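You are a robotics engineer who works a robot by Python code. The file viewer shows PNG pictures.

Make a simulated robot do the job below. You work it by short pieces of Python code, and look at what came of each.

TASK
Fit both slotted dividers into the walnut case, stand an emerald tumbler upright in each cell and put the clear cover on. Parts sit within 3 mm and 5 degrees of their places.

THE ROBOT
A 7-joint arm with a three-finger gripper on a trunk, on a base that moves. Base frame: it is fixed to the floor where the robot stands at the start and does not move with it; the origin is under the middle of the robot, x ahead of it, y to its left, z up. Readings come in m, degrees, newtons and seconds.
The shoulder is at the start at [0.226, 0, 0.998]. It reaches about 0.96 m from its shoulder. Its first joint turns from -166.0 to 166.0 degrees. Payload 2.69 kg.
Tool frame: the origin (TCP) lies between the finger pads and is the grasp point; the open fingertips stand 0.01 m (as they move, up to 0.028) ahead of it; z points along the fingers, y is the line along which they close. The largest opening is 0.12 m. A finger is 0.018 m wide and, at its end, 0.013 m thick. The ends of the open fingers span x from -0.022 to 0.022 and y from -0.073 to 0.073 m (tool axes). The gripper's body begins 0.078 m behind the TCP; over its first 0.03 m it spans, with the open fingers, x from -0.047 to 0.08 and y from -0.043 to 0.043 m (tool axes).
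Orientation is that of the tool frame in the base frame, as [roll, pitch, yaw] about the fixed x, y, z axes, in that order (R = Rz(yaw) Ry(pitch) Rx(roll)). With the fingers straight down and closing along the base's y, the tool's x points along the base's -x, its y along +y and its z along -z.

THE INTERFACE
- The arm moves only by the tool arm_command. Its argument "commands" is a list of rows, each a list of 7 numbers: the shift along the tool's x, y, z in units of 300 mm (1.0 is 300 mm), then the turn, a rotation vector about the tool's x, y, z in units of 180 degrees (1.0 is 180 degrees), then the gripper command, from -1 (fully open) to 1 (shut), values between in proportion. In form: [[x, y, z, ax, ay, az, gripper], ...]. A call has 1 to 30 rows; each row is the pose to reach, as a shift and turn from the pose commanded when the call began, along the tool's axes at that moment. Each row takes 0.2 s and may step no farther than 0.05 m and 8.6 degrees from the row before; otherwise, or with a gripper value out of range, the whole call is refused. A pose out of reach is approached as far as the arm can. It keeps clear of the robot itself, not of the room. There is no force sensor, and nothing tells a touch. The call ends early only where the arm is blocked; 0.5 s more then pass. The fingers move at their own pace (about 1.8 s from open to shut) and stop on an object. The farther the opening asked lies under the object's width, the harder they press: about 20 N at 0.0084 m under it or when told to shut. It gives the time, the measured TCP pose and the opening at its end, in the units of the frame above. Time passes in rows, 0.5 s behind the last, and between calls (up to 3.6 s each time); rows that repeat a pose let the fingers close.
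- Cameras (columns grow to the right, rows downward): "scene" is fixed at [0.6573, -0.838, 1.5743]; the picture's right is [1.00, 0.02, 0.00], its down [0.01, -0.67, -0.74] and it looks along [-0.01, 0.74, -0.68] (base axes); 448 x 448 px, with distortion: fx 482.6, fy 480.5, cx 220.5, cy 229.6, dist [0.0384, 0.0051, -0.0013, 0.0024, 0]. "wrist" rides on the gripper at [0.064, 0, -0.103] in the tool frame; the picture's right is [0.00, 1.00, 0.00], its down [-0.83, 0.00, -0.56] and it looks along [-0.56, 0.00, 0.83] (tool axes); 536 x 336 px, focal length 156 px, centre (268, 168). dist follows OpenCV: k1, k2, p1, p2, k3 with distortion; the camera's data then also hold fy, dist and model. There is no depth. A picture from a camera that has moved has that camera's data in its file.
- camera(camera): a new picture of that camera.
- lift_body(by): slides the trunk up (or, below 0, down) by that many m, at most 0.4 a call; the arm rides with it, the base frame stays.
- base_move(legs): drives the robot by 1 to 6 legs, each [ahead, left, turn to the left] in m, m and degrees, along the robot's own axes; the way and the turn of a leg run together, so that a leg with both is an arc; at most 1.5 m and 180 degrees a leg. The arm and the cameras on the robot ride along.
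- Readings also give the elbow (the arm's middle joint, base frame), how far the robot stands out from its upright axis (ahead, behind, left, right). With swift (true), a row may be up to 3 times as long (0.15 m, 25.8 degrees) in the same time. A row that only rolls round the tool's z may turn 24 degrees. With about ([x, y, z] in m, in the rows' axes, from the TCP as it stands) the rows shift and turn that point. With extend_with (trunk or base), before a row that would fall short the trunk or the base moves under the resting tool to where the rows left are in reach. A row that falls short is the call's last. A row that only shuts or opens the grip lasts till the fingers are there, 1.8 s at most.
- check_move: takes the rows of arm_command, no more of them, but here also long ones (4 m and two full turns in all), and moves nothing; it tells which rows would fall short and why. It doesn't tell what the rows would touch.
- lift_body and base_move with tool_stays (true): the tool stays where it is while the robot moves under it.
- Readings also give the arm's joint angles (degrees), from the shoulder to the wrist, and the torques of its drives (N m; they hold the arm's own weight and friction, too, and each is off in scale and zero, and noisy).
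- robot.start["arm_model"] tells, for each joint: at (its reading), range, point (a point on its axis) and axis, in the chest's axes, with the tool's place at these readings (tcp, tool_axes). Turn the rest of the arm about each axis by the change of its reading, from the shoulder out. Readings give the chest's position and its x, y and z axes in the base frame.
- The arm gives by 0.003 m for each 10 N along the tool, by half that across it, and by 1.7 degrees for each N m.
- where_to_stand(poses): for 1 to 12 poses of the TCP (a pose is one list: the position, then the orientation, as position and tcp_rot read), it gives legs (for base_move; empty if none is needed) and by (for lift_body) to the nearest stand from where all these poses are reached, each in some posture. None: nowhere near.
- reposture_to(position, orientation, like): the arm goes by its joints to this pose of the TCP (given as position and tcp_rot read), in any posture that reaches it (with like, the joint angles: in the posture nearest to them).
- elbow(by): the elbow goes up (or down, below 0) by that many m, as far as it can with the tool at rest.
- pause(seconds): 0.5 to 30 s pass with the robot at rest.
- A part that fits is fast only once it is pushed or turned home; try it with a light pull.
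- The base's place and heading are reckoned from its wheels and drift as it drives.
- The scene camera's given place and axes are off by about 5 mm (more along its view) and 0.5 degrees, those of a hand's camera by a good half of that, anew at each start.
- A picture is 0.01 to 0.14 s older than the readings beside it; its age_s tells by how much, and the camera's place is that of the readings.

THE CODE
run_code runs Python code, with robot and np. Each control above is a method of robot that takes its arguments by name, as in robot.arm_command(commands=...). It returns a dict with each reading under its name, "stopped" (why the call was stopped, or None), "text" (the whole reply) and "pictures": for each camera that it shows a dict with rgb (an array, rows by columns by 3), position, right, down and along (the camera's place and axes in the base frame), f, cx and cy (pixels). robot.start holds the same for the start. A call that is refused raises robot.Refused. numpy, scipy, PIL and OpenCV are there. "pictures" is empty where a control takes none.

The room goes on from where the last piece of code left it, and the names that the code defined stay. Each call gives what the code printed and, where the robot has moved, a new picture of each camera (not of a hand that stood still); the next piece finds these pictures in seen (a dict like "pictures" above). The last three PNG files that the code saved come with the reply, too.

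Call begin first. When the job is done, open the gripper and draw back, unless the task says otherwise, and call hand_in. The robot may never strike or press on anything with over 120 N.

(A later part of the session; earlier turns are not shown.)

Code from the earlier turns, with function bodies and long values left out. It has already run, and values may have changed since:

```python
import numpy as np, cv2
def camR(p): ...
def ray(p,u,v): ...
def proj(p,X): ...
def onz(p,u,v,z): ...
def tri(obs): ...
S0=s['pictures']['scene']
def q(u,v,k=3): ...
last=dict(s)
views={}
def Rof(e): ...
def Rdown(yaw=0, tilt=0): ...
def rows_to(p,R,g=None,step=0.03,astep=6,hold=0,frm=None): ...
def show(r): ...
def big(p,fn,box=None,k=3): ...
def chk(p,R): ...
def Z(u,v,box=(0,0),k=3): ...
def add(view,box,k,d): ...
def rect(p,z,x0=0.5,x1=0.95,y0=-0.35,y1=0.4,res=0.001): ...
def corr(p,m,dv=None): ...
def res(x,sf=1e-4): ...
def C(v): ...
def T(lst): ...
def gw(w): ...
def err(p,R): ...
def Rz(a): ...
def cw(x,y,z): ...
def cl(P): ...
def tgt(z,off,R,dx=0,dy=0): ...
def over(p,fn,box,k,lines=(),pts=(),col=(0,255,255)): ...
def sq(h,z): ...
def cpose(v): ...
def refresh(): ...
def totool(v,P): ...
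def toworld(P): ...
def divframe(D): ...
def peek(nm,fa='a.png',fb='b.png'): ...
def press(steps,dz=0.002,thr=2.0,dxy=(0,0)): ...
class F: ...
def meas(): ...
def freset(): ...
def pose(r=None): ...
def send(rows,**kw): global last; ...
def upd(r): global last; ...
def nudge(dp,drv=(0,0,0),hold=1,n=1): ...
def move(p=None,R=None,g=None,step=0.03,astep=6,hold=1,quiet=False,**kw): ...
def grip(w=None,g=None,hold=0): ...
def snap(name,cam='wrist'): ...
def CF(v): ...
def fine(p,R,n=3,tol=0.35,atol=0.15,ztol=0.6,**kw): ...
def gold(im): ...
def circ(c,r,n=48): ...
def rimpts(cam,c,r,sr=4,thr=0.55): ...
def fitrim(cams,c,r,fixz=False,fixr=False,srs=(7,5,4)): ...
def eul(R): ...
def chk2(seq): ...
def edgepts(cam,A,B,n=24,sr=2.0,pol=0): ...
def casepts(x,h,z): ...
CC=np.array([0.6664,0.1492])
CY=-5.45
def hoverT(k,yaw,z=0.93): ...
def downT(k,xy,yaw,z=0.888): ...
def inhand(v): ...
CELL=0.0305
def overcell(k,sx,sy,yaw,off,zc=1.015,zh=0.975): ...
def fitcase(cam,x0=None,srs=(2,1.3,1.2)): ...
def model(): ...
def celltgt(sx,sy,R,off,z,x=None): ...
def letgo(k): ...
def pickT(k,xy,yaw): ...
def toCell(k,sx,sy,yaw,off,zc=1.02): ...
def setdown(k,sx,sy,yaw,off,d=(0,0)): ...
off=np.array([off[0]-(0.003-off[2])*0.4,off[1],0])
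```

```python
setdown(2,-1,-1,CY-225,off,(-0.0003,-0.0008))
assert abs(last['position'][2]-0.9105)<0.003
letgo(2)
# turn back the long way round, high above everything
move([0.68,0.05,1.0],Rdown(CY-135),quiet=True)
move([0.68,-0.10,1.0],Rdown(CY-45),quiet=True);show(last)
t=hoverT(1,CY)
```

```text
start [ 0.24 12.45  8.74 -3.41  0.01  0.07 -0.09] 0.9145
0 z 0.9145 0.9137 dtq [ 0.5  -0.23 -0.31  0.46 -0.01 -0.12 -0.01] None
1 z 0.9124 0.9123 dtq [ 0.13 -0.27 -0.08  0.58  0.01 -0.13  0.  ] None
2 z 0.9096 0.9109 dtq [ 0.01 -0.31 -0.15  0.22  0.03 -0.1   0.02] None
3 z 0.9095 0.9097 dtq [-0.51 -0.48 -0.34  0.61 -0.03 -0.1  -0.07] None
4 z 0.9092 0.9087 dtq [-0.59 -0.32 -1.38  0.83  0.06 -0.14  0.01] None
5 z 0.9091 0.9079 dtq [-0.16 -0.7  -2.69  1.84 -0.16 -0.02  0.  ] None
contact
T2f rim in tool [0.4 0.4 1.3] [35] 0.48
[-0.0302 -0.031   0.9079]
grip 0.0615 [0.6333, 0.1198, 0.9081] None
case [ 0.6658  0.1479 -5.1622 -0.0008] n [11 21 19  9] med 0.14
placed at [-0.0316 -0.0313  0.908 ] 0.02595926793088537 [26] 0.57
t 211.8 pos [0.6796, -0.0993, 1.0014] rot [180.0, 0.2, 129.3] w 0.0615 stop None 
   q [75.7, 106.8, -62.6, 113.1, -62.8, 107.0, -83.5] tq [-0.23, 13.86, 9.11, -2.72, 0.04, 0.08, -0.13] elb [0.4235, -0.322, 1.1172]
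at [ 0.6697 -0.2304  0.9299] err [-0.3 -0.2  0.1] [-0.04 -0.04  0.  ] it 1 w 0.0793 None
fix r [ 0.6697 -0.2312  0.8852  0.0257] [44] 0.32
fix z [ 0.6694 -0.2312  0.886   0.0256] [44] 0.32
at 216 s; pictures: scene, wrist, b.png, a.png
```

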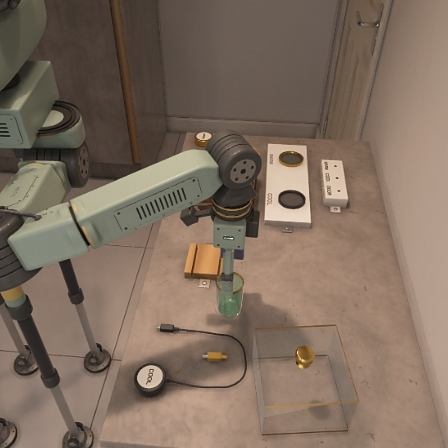

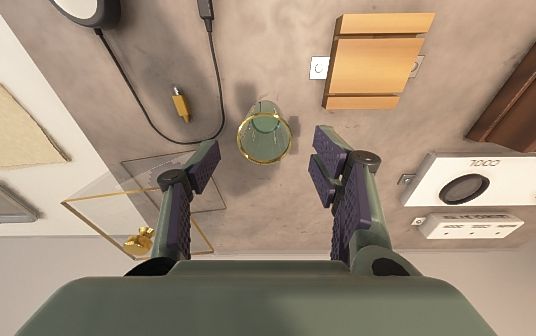

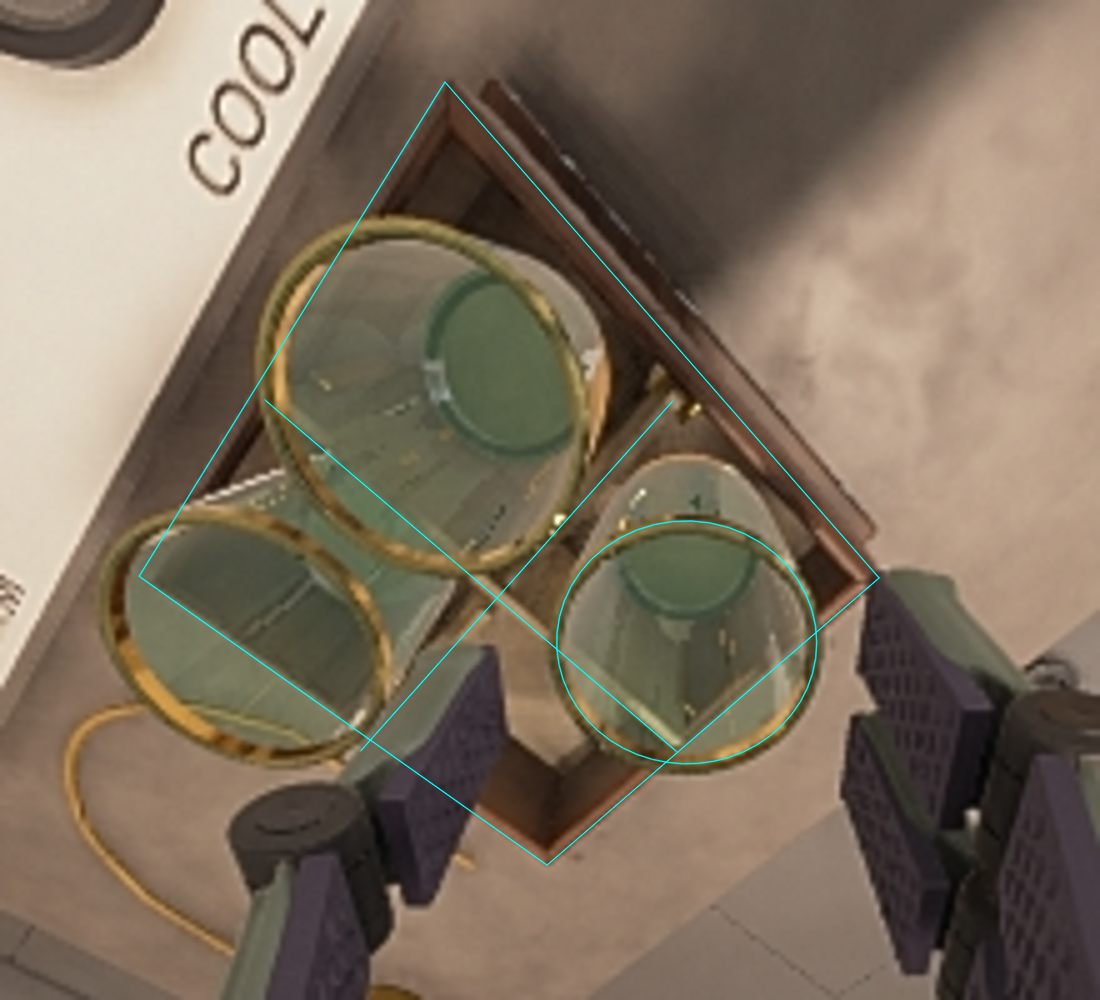

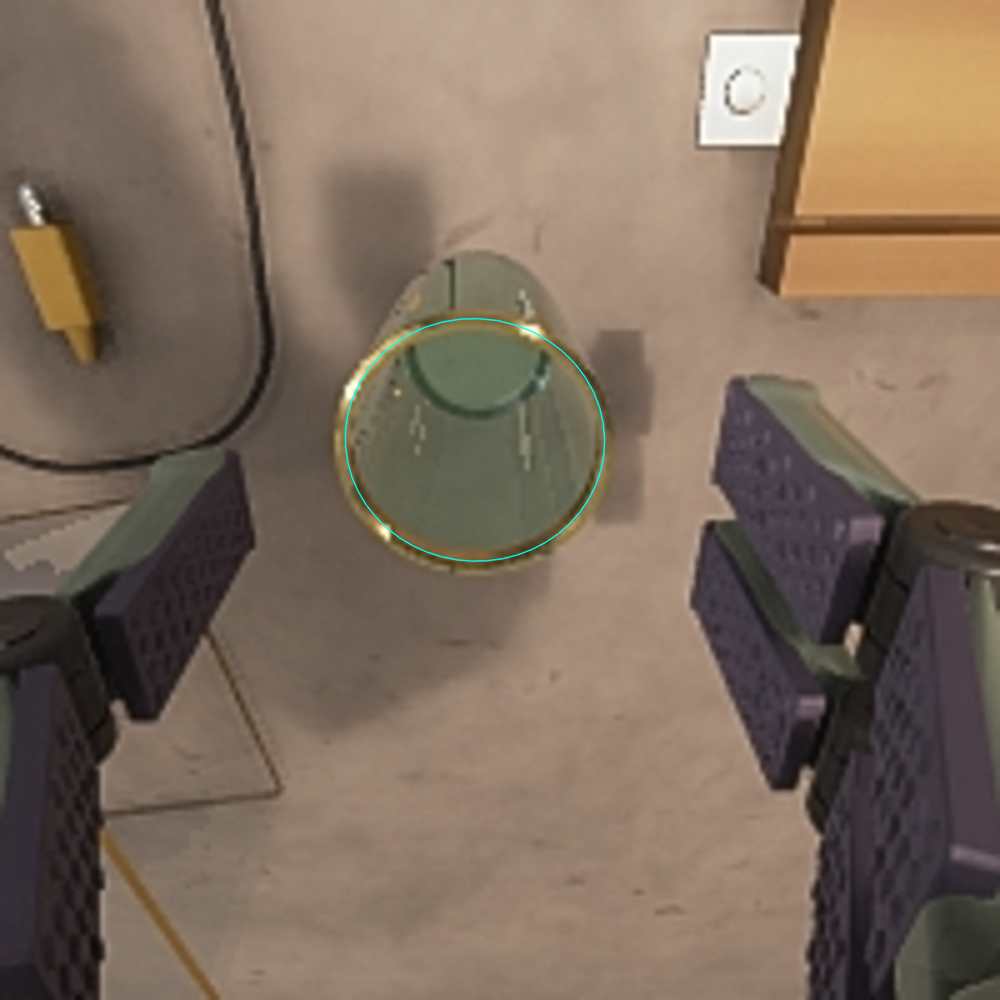

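```python
off=pickT(1,[0.6695,-0.2312],CY)
assert 0.050<last['grip_width']<0.053 and np.abs(off[:2]).max()<0.002
off=np.array([off[0]-(0.0025-off[2])*0.4,off[1],0]);print(off)
p0,R0=pose();move([p0[0],p0[1],1.02],R0,step=0.02,quiet=True)
move([0.64,0.0,1.02],Rdown(CY),step=0.02)
chk2([(celltgt(-1,1,Rdown(CY+45),off,1.02),Rdown(CY+45)),(celltgt(-1,1,Rdown(CY+45),off,0.91),Rdown(CY+45))])
```

```text
at [ 0.6695 -0.2315  0.8877] err [-0.   0.3  0.3] [-0.05 -0.08  0.  ] it 0 w 0.0793 None
two views [ 0.6706 -0.2314  0.8831  0.0261] [43, 43] 0.31
fix z [ 0.6691 -0.2313  0.8855  0.0255] [43] 0.26 tool [0.4 0.2 2.2]
grip 0.0594 [0.6694, -0.2319, 0.8872] None
grip 0.0514 [0.6695, -0.2319, 0.8873] None
T1g rim in tool [0.7 0.3 1.8] [38] 0.35
T1l rim in tool [0.8 0.3 1.6] [38] 0.37
t 219.9 pos [0.6698, -0.2307, 0.9078] rot [179.9, 0.4, 174.6] w 0.0514 stop None 
   q [91.0, 100.9, -74.5, 113.4, -73.7, 99.2, -149.3] tq [-0.68, 15.71, 10.26, -1.8, 0.26, 0.02, -0.07] elb [0.3339, -0.352, 1.0733]
[0.0004 0.0003 0.    ]
t 224.3 pos [0.6402, -0.0008, 1.0194] rot [-179.8, -0.1, 174.7] w 0.0514 stop None 
   q [70.1, 114.6, -59.4, 120.1, -52.8, 101.3, -114.0] tq [0.76, 11.1, 8.3, -4.33, 0.22, -0.08, -0.15] elb [0.4448, -0.289, 1.1623]
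every row is in reach
at 224 s; pictures: scene, wrist, b.png
```

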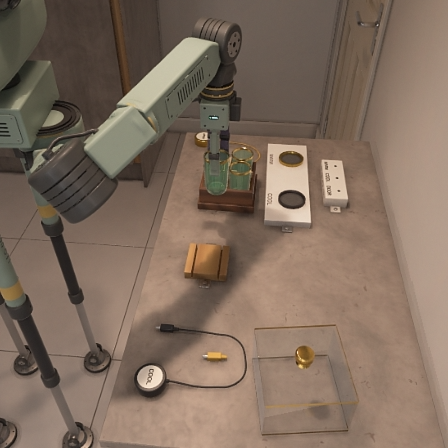

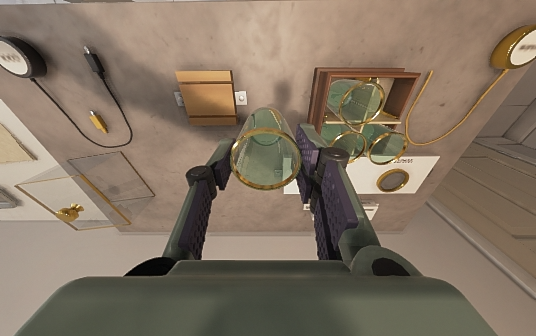

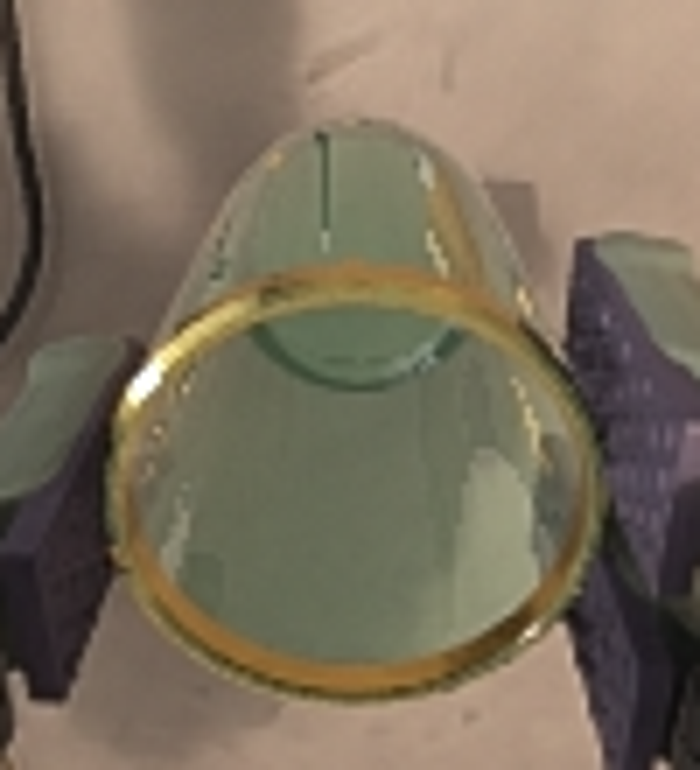

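```python
x=toCell(1,-1,1,CY+45,off);show(last)
```

```text
at [0.6392 0.1828 1.0203] err [ 0.2 -0.3 -0.3] [-0.01  0.15 -0.09] it 2 w 0.0514 None
at [0.6392 0.1827 0.9752] err [ 0.2 -0.3 -0.2] [-0.02 -0.06 -0.09] it 1 w 0.0514 None
case [ 0.664   0.1486 -5.5644  0.0018] n [17 21 23 10] med 0.2
T1c rim in tool [0.9 0.3 1.7] [40] 0.33
t 230.1 pos [0.6389, 0.1832, 0.976] rot [179.8, -0.1, -140.2] w 0.0514 stop None 
   q [36.0, 110.7, -67.6, 117.1, -61.0, 99.0, -132.3] tq [0.21, 13.9, 9.17, -3.12, 0.17, 0.0, -0.07] elb [0.5933, -0.167, 1.1408]
at 230 s; pictures: scene, wrist, a.png
```

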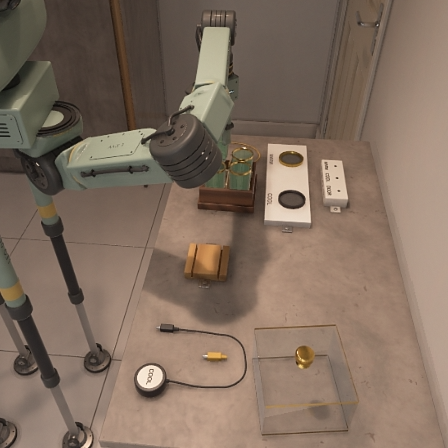

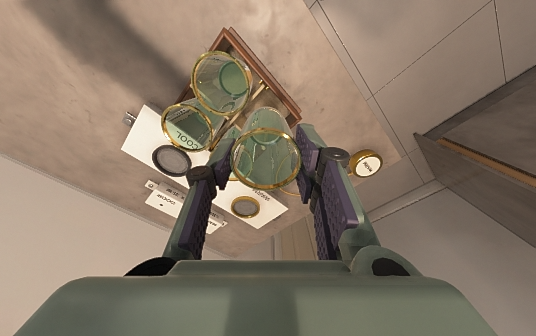

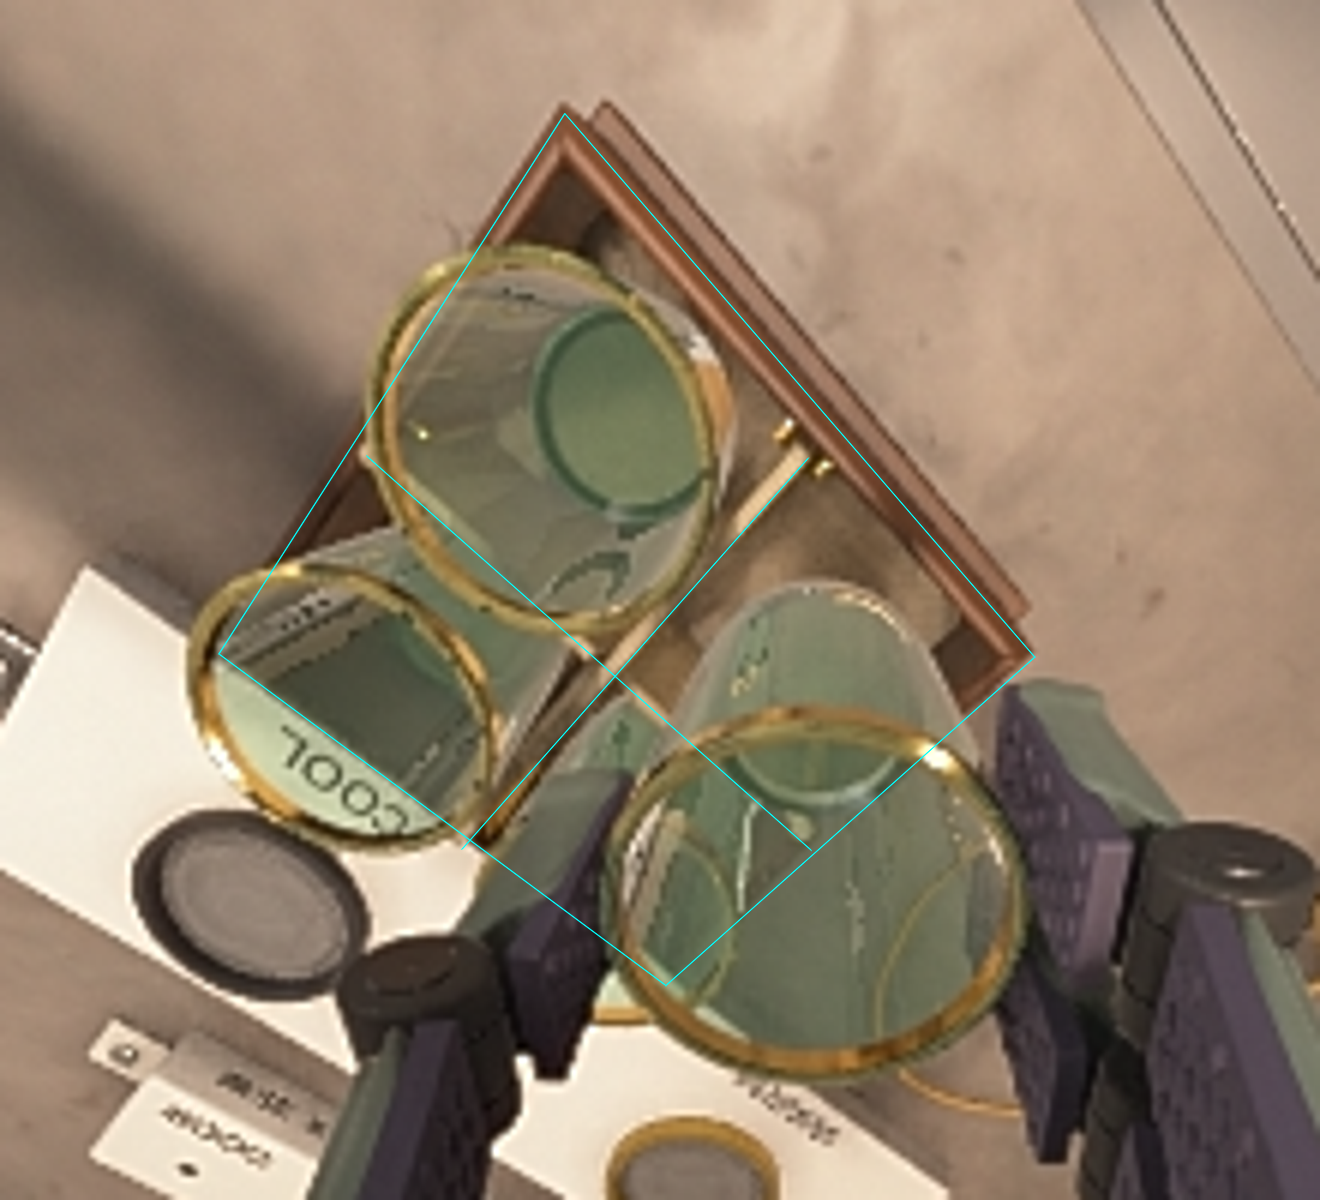

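```python
R=Rdown(CY+45);dd=np.array([-0.001,-0.0007,0])
fine(celltgt(-1,1,R,off,0.928)+dd,R,step=0.008)
snap('T1e');c=CF('T1e');x=fitcase(c);inhand('T1e')
over(c,'a.png',(130,10,350,210),6,model())
```

```text
at [0.6386 0.1816 0.928 ] err [-0.1  0.2 -0. ] [-0.01 -0.06  0.11] it 0 w 0.0514 None
case [ 0.6655  0.1484 -5.4814 -0.0013] n [ 0 12 12 15] med 0.12
T1e rim in tool [0.9 0.5 1.9] [38] 0.32
at 232 s; pictures: scene, wrist, a.png
```

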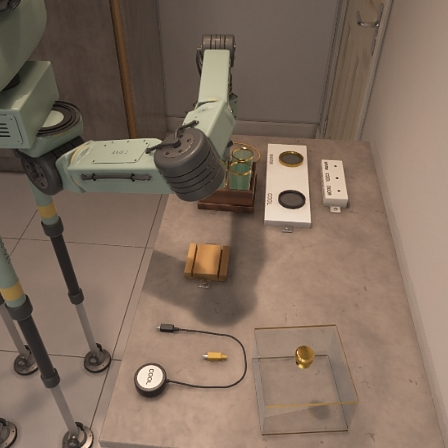

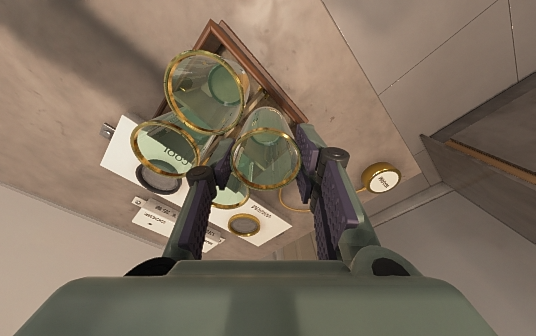

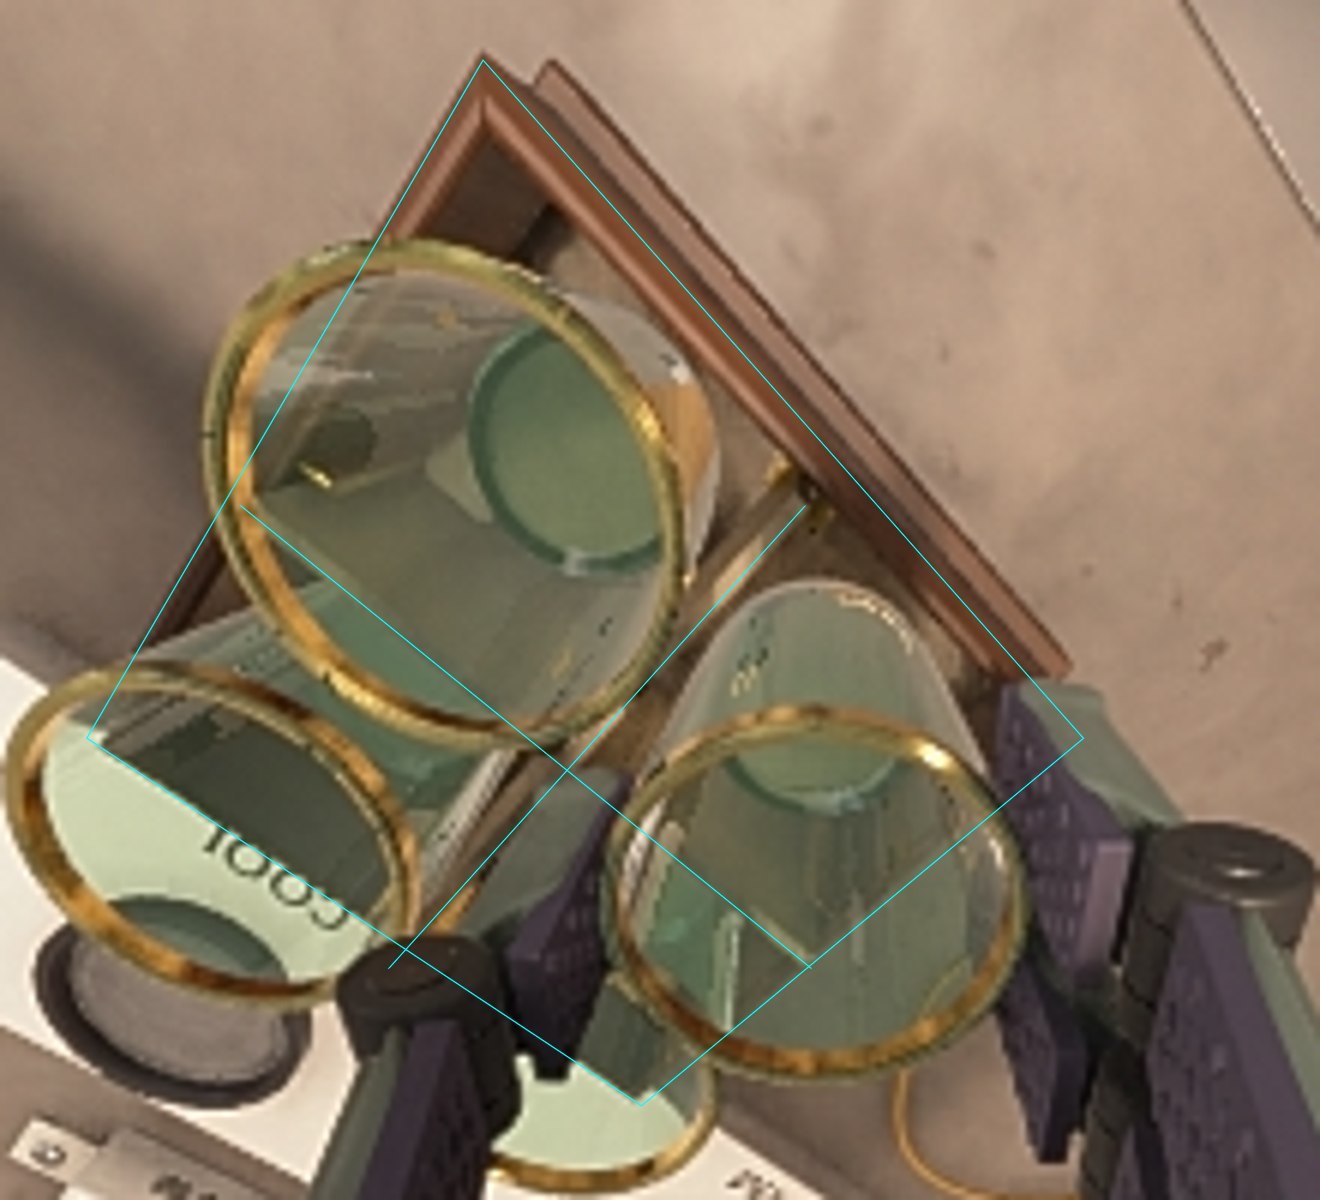

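```python
setdown(1,-1,1,CY+45,off,dd[:2])
assert abs(last['position'][2]-0.9105)<0.003
letgo(1)
grip(0.12)
def survey(nm):
    c=CF(nm);x=fitcase(c);L=[]
    for sx,sy in ((1,1),(1,-1),(-1,-1),(-1,1)):
        x_,n_,e_=fitrim([c],cw(sx*CELL,sy*CELL,0.908),0.0256,fixz=True,srs=(3,3,3))
        print('  ',sx,sy,(Rz(x[2])[:2,:2].T@(x_[:2]-x[:2])*1000).round(1),round(x_[3]*1000,1),n_,e_);L.append(circ(x_[:3],x_[3]))
    return c,x,L
fine(cw(0.04,0,0.98),Rdown(CY));snap('K4');c,x4,L=survey('K4');over(c,'a.png',(170,0,360,190),6,model()[:1]+L)
fine(cw(0,-0.04,0.98),Rdown(CY-90));snap('K5');c,x5,L=survey('K5');over(c,'c.png',(170,0,360,190),6,model()[:1]+L)
```

```text
start [ 0.33 13.25  9.49 -2.46  0.01 -0.08 -0.06] 0.915
0 z 0.913 0.9133 dtq [-0.16 -0.34  0.05 -0.18  0.05  0.01 -0.13] None
1 z 0.9123 0.9122 dtq [ 0.26  0.24  0.07  0.49  0.04 -0.03 -0.03] None
2 z 0.9101 0.9109 dtq [ 0.16  0.07 -0.27  0.47  0.06 -0.03 -0.02] None
3 z 0.9106 0.9098 dtq [-0.17  0.42  0.41  0.11  0.04 -0.02  0.03] None
4 z 0.9106 0.909 dtq [ 0.11 -0.86 -1.64  0.74  0.03 -0.11  0.03] None
contact
T1f rim in tool [0.8 0.5 1.8] [39] 0.36
[-0.0302  0.0298  0.909 ]
grip 0.0622 [0.6389, 0.1816, 0.9106] None
case [ 0.6647  0.1484 -5.4183 -0.0008] n [15 19  1 15] med 0.17
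placed at [-0.0308  0.0292  0.908 ] 0.025808663606674057 [34] 0.45
grip 0.1195 [0.6383, 0.1808, 0.98] None
at [0.7059 0.1453 0.9796] err [0.3 0.1 0.4] [-0.06 -0.13 -0.12] it 0 w 0.1195 None
case [ 0.6653  0.149  -5.5474 -0.0008] n [ 9 20 23 15] med 0.37
   1 1 [31.2 30.1] 25.8 [28] 0.29
   1 -1 [ 29.8 -30.4] 25.7 [28] 0.68
   -1 -1 [-30.8 -30.6] 25.3 [15] 0.16
   -1 1 [-29.7  29.6] 25.3 [17] 0.23
at [0.6626 0.1097 0.9798] err [ 0.  -0.3  0.2] [ 0.03 -0.12  0.  ] it 2 w 0.1195 None
case [ 0.6668  0.1488 -5.3823 -0.0029] n [13 16 21 22] med 0.28
   1 1 [30.1 30.9] 25.6 [2] 0.0
   1 -1 [ 29.2 -29.8] 25.7 [28] 0.76
   -1 -1 [-31.6 -30. ] 25.5 [28] 0.45
   -1 1 [-30.8  30.2] 25.8 [12] 0.41
at 247 s; pictures: scene, wrist, b.png, a.png, c.png
```

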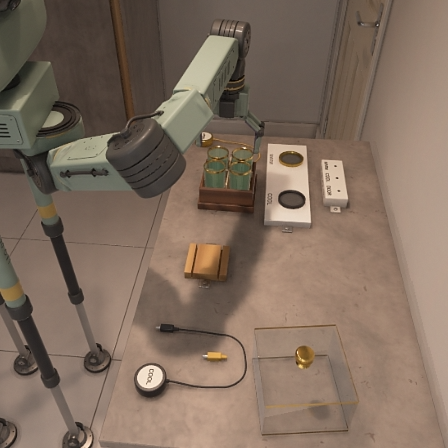

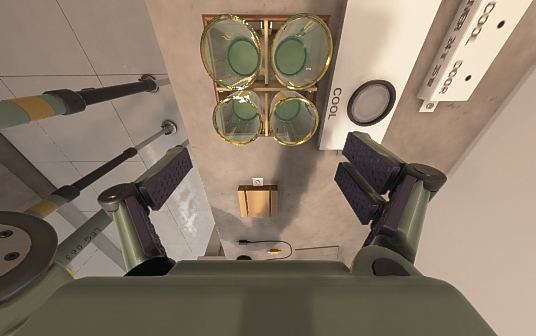

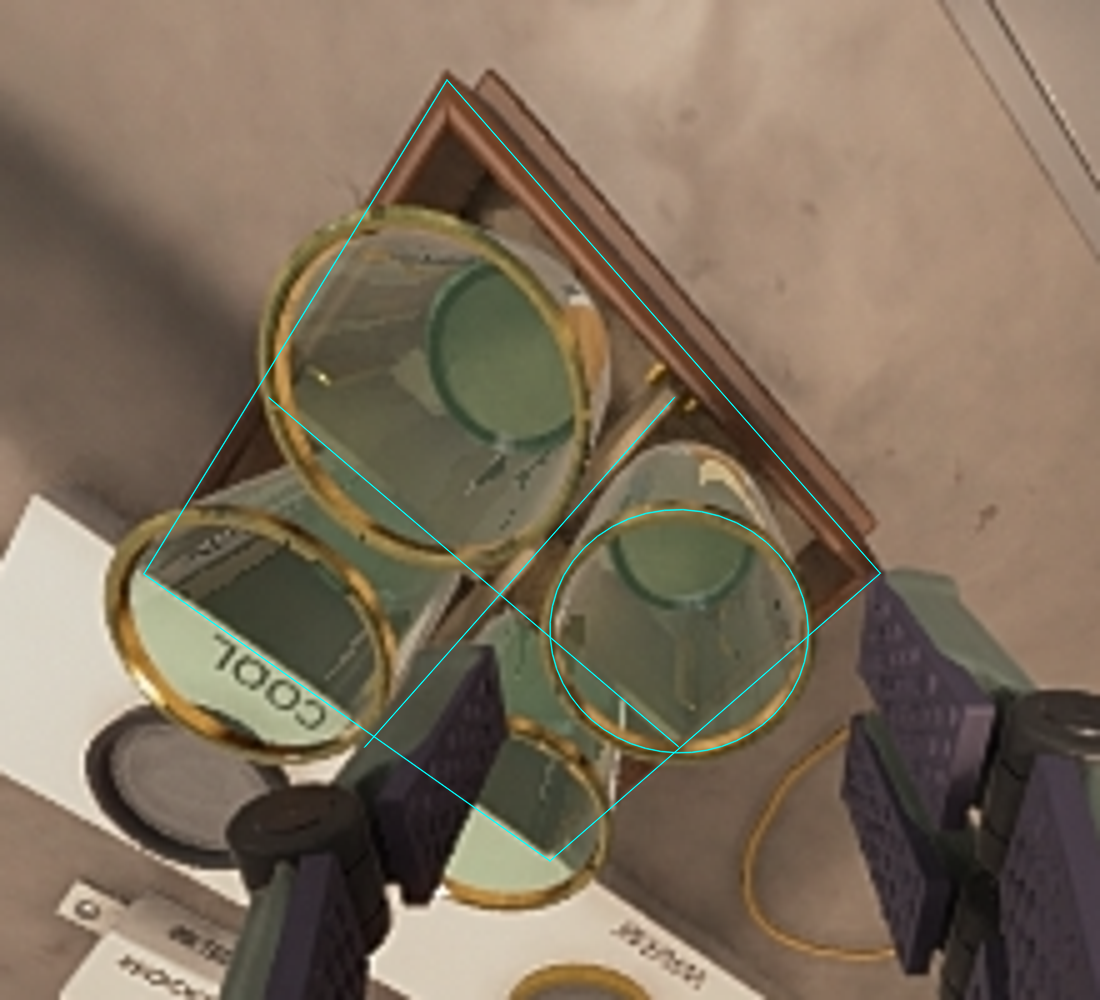

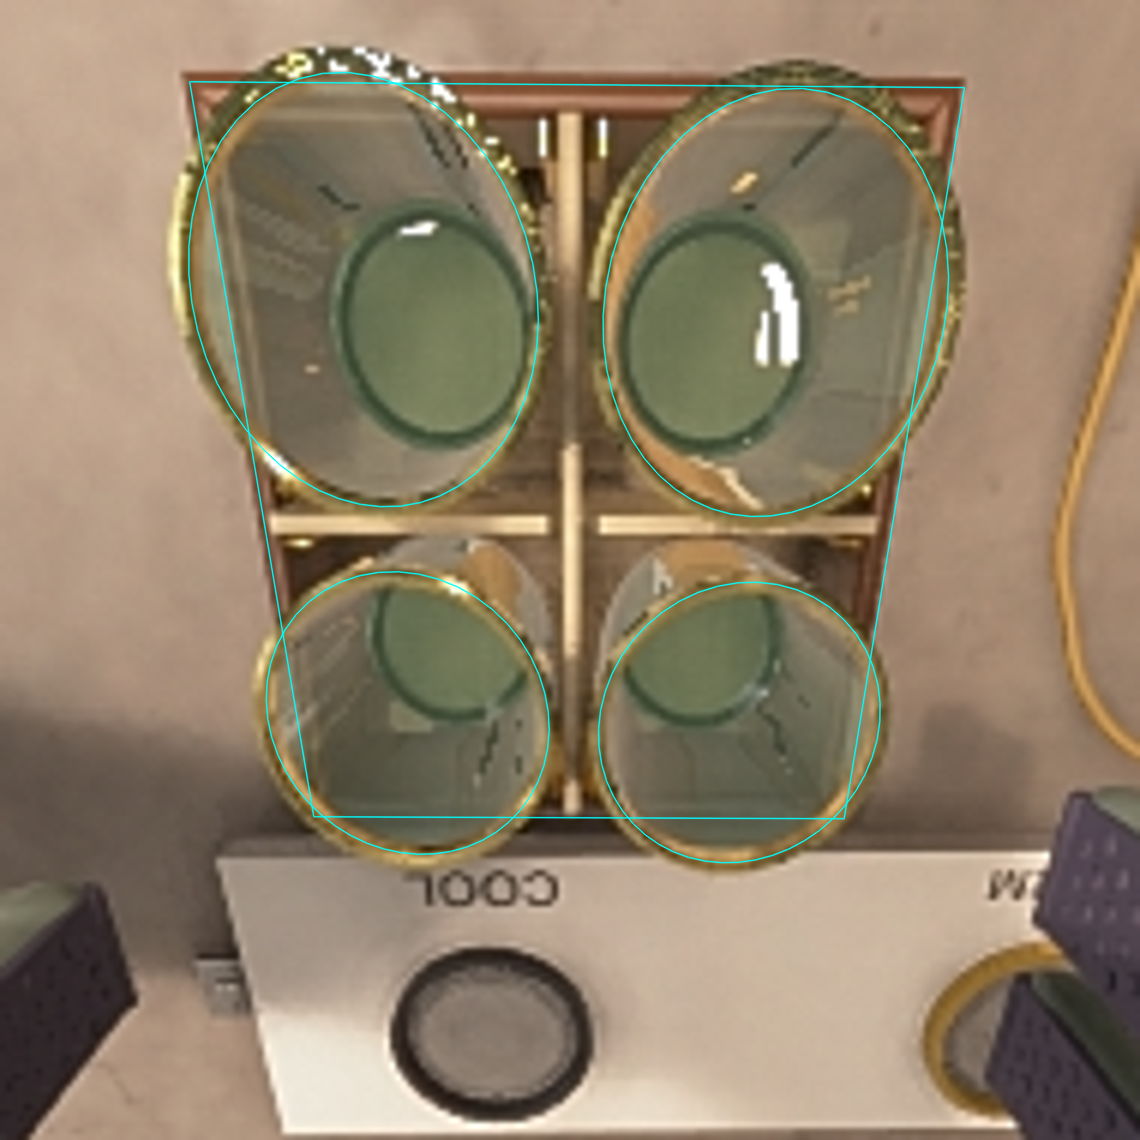

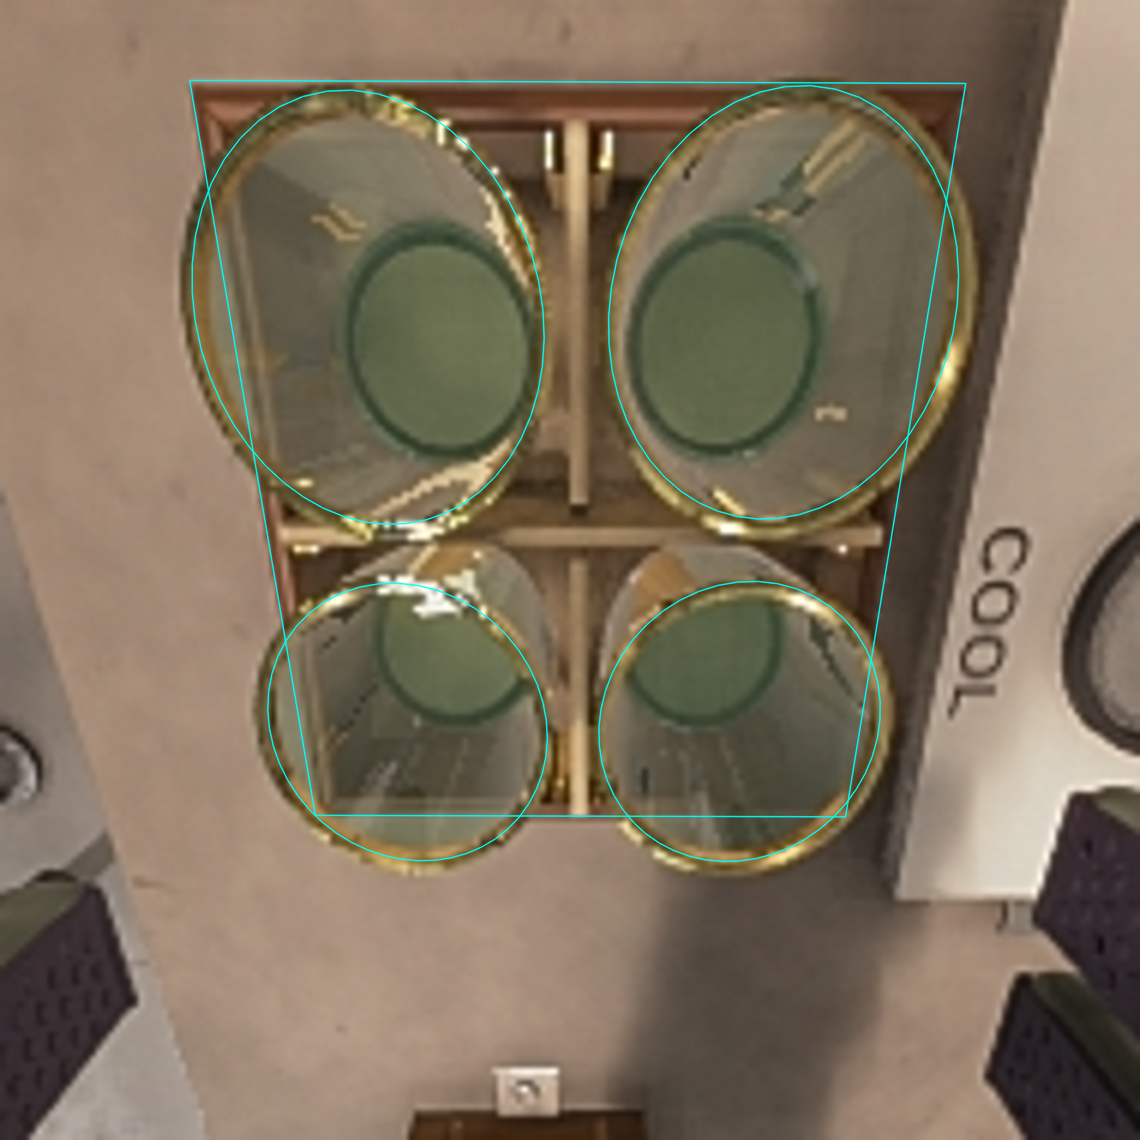

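```python
CC=np.array([0.6657,0.1487])
move([0.72,-0.15,1.01],Rdown(-95),quiet=True)
fine([0.785,-0.36,1.0],Rdown(-95));p=snap('L1');big(p,'a.png',(150,30,390,230),5)
fine([0.785,-0.43,0.99],Rdown(-95));p=snap('L2');big(p,'b.png',(150,0,390,200),5)
fine([0.76,-0.41,0.99],Rdown(-185));p=snap('L3');big(p,'c.png',(150,0,390,200),5);show(last)
```

```text
at [ 0.7847 -0.36    1.    ] err [ 0.3 -0.   0. ] [ 0.06 -0.06  0.11] it 2 w 0.1195 None
at [ 0.785  -0.4301  0.9898] err [0.  0.1 0.2] [-0.04  0.1  -0.06] it 1 w 0.1195 None
at [ 0.7597 -0.41    0.9895] err [0.3 0.  0.5] [-0.05 -0.13  0.07] it 1 w 0.1195 None
t 259.6 pos [0.759, -0.4099, 0.9888] rot [-179.9, 0.3, -5.1] w 0.1195 stop None 
   q [75.1, 109.2, -82.0, 62.0, -76.2, 105.9, -4.7] tq [0.5, 21.57, 8.31, -0.32, -0.02, -0.09, -0.14] elb [0.4255, -0.3173, 1.119]
at 260 s; pictures: scene, wrist, a.png, b.png, c.png
```

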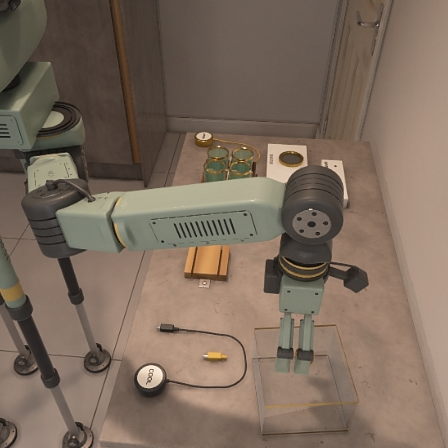

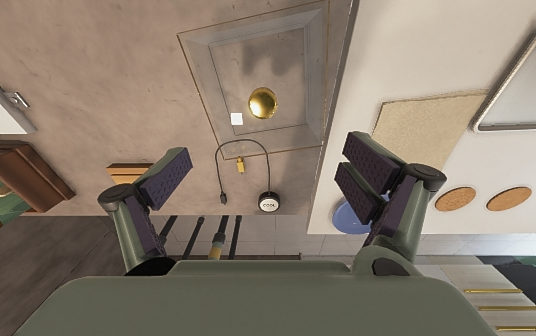

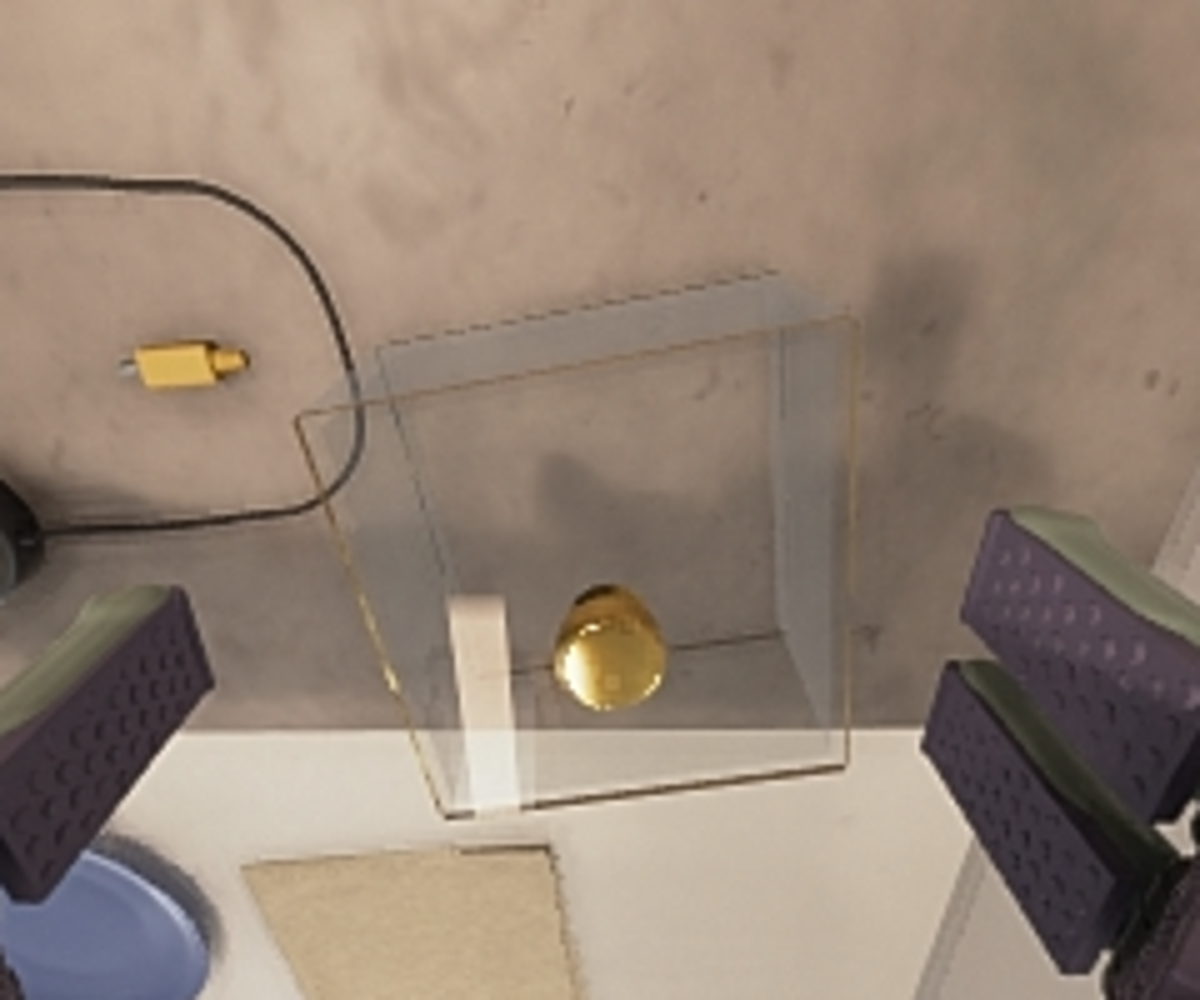

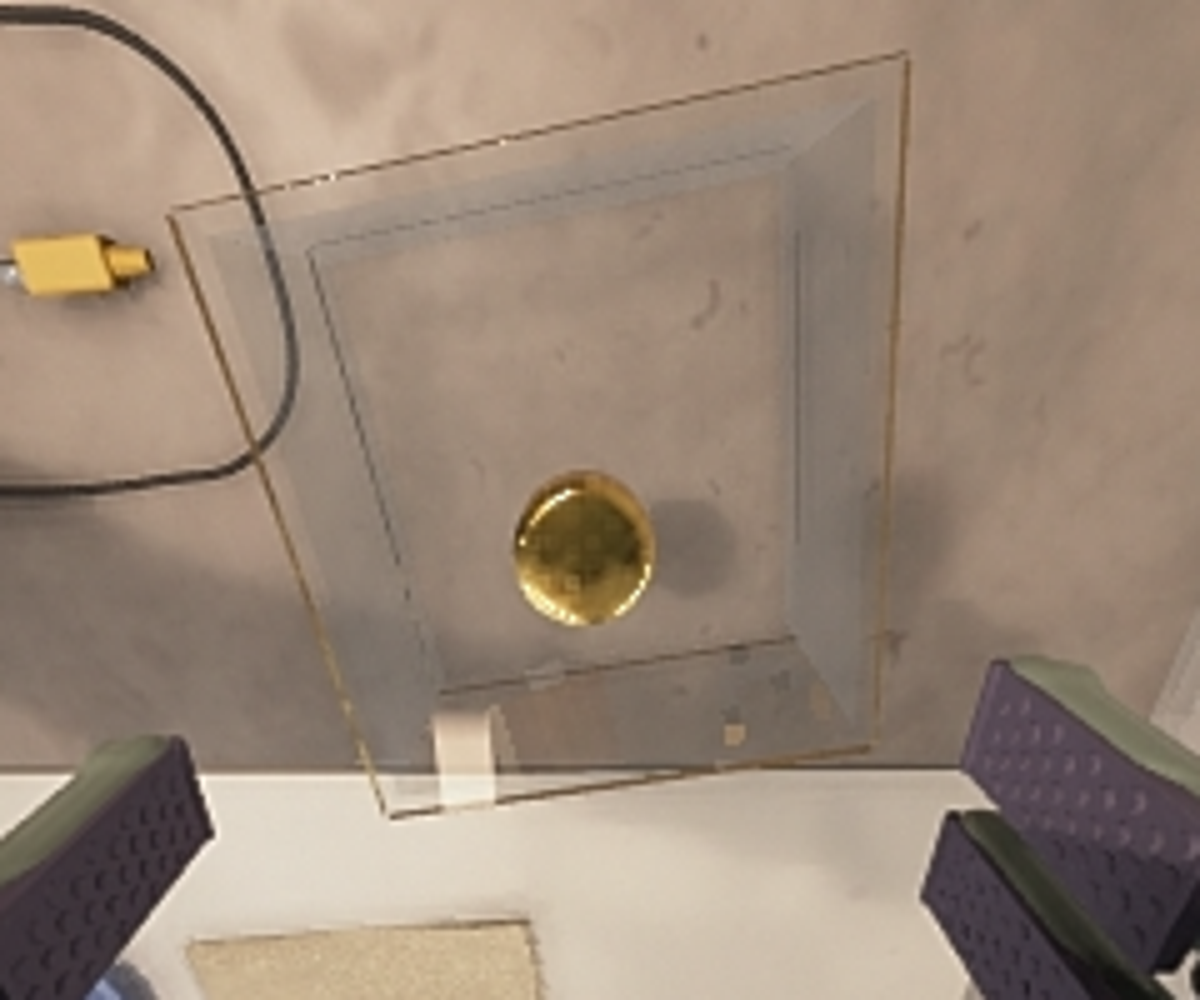

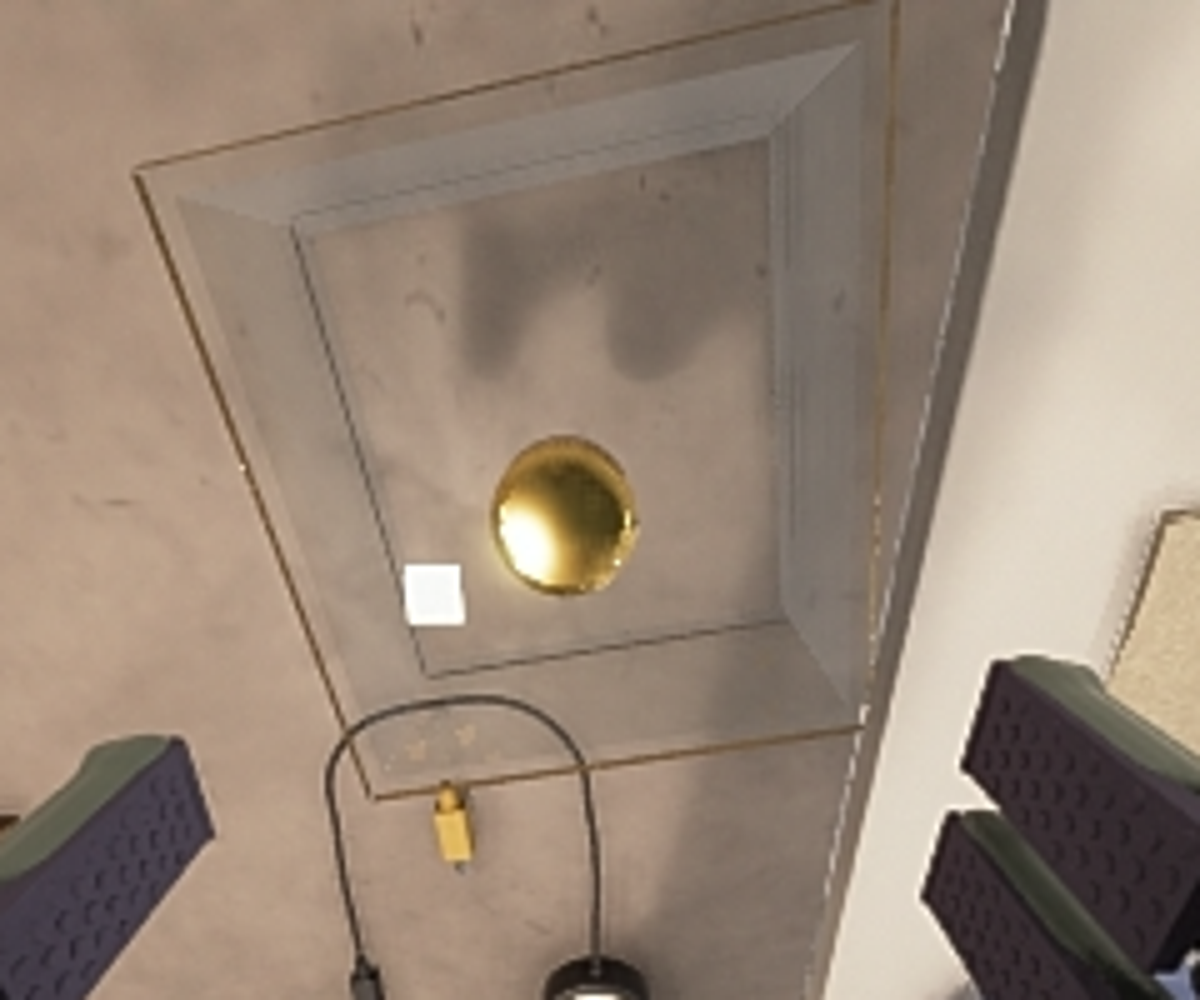

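```python
def TF(lst): return tri([(CF(v),*Z(u-.5,w-.5,b,5)) for v,b,u,w in lst])
b1=(150,30);b0=(150,0)
top={'mp':[('L1',b1,296,417),('L2',b0,169,214),('L3',b0,373,799)],'pp':[('L1',b1,857,316),('L2',b0,907,53),('L3',b0,136,171)],'pm':[('L1',b1,846,767),('L2',b0,873,747),('L3',b0,897,-5)],'mm':[('L1',b1,445,818),('L2',b0,389,818),('L3',b0,865,727)]}
bot={'mp':[('L1',b1,377,348),('L2',b0,309,247),('L3',b0,428,678)],'pp':[('L1',b1,780,269),('L3',b0,292,221)],'pm':[('L1',b1,781,632),('L2',b0,795,637)],'mm':[('L2',b0,438,693),('L3',b0,787,620)]}
for d in (top,bot):
    P={k:TF(v) for k,v in d.items()};print(P);Q=np.array([P[k][0] for k in ('mm','pm','pp','mp')]);print(Q.mean(0))
    for i in range(4):
        e=Q[(i+1)%4]-Q[i];print('  ',np.linalg.norm(e[:2]).round(4),(np.degrees(np.arctan2(e[1],e[0]))+45)%90-45)
print('knob',TF([('L1',b1,610,660),('L2',b0,585,552),('L3',b0,564,520)]))
big(S0,'a.png',(280,330,330,380),16);big(views['u2'],'b.png',(35,165,105,215),14)
```

```text
{'mp': (array([ 0.7116, -0.3438,  0.8931]), [0.3, 0.4, 0.4]), 'pp': (array([ 0.8534, -0.3324,  0.8927]), [0.5, 0.2, 0.4]), 'pm': (array([ 0.8648, -0.4756,  0.8907]), [0.6, 0.8, 0.3]), 'mm': (array([ 0.7234, -0.4844,  0.8944]), [0.5, 0.3, 0.3])}
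[ 0.7883 -0.4091  0.8928]
   0.1417 3.5660164189247396
   0.1436 4.562663579131936
   0.1422 4.5876673289219525
   0.1411 4.77571380122383
{'mp': (array([ 0.7115, -0.3436,  0.8007]), [0.3, 0.7, 0.6]), 'pp': (array([ 0.8539, -0.3318,  0.7964]), [0.7, 0.7]), 'pm': (array([ 0.8617, -0.4742,  0.7992]), [0.4, 0.4]), 'mm': (array([ 0.7246, -0.4813,  0.8083]), [0.4, 0.4])}
[ 0.7879 -0.4077  0.8011]
   0.1373 2.9633083669473237
   0.1426 3.1255538825565736
   0.1429 4.738246189771644
   0.1383 5.402499828401943
knob (array([ 0.788 , -0.4089,  0.9176]), [0.3, 0.6, 0.3])
at 260 s; pictures: a.png, b.png
```

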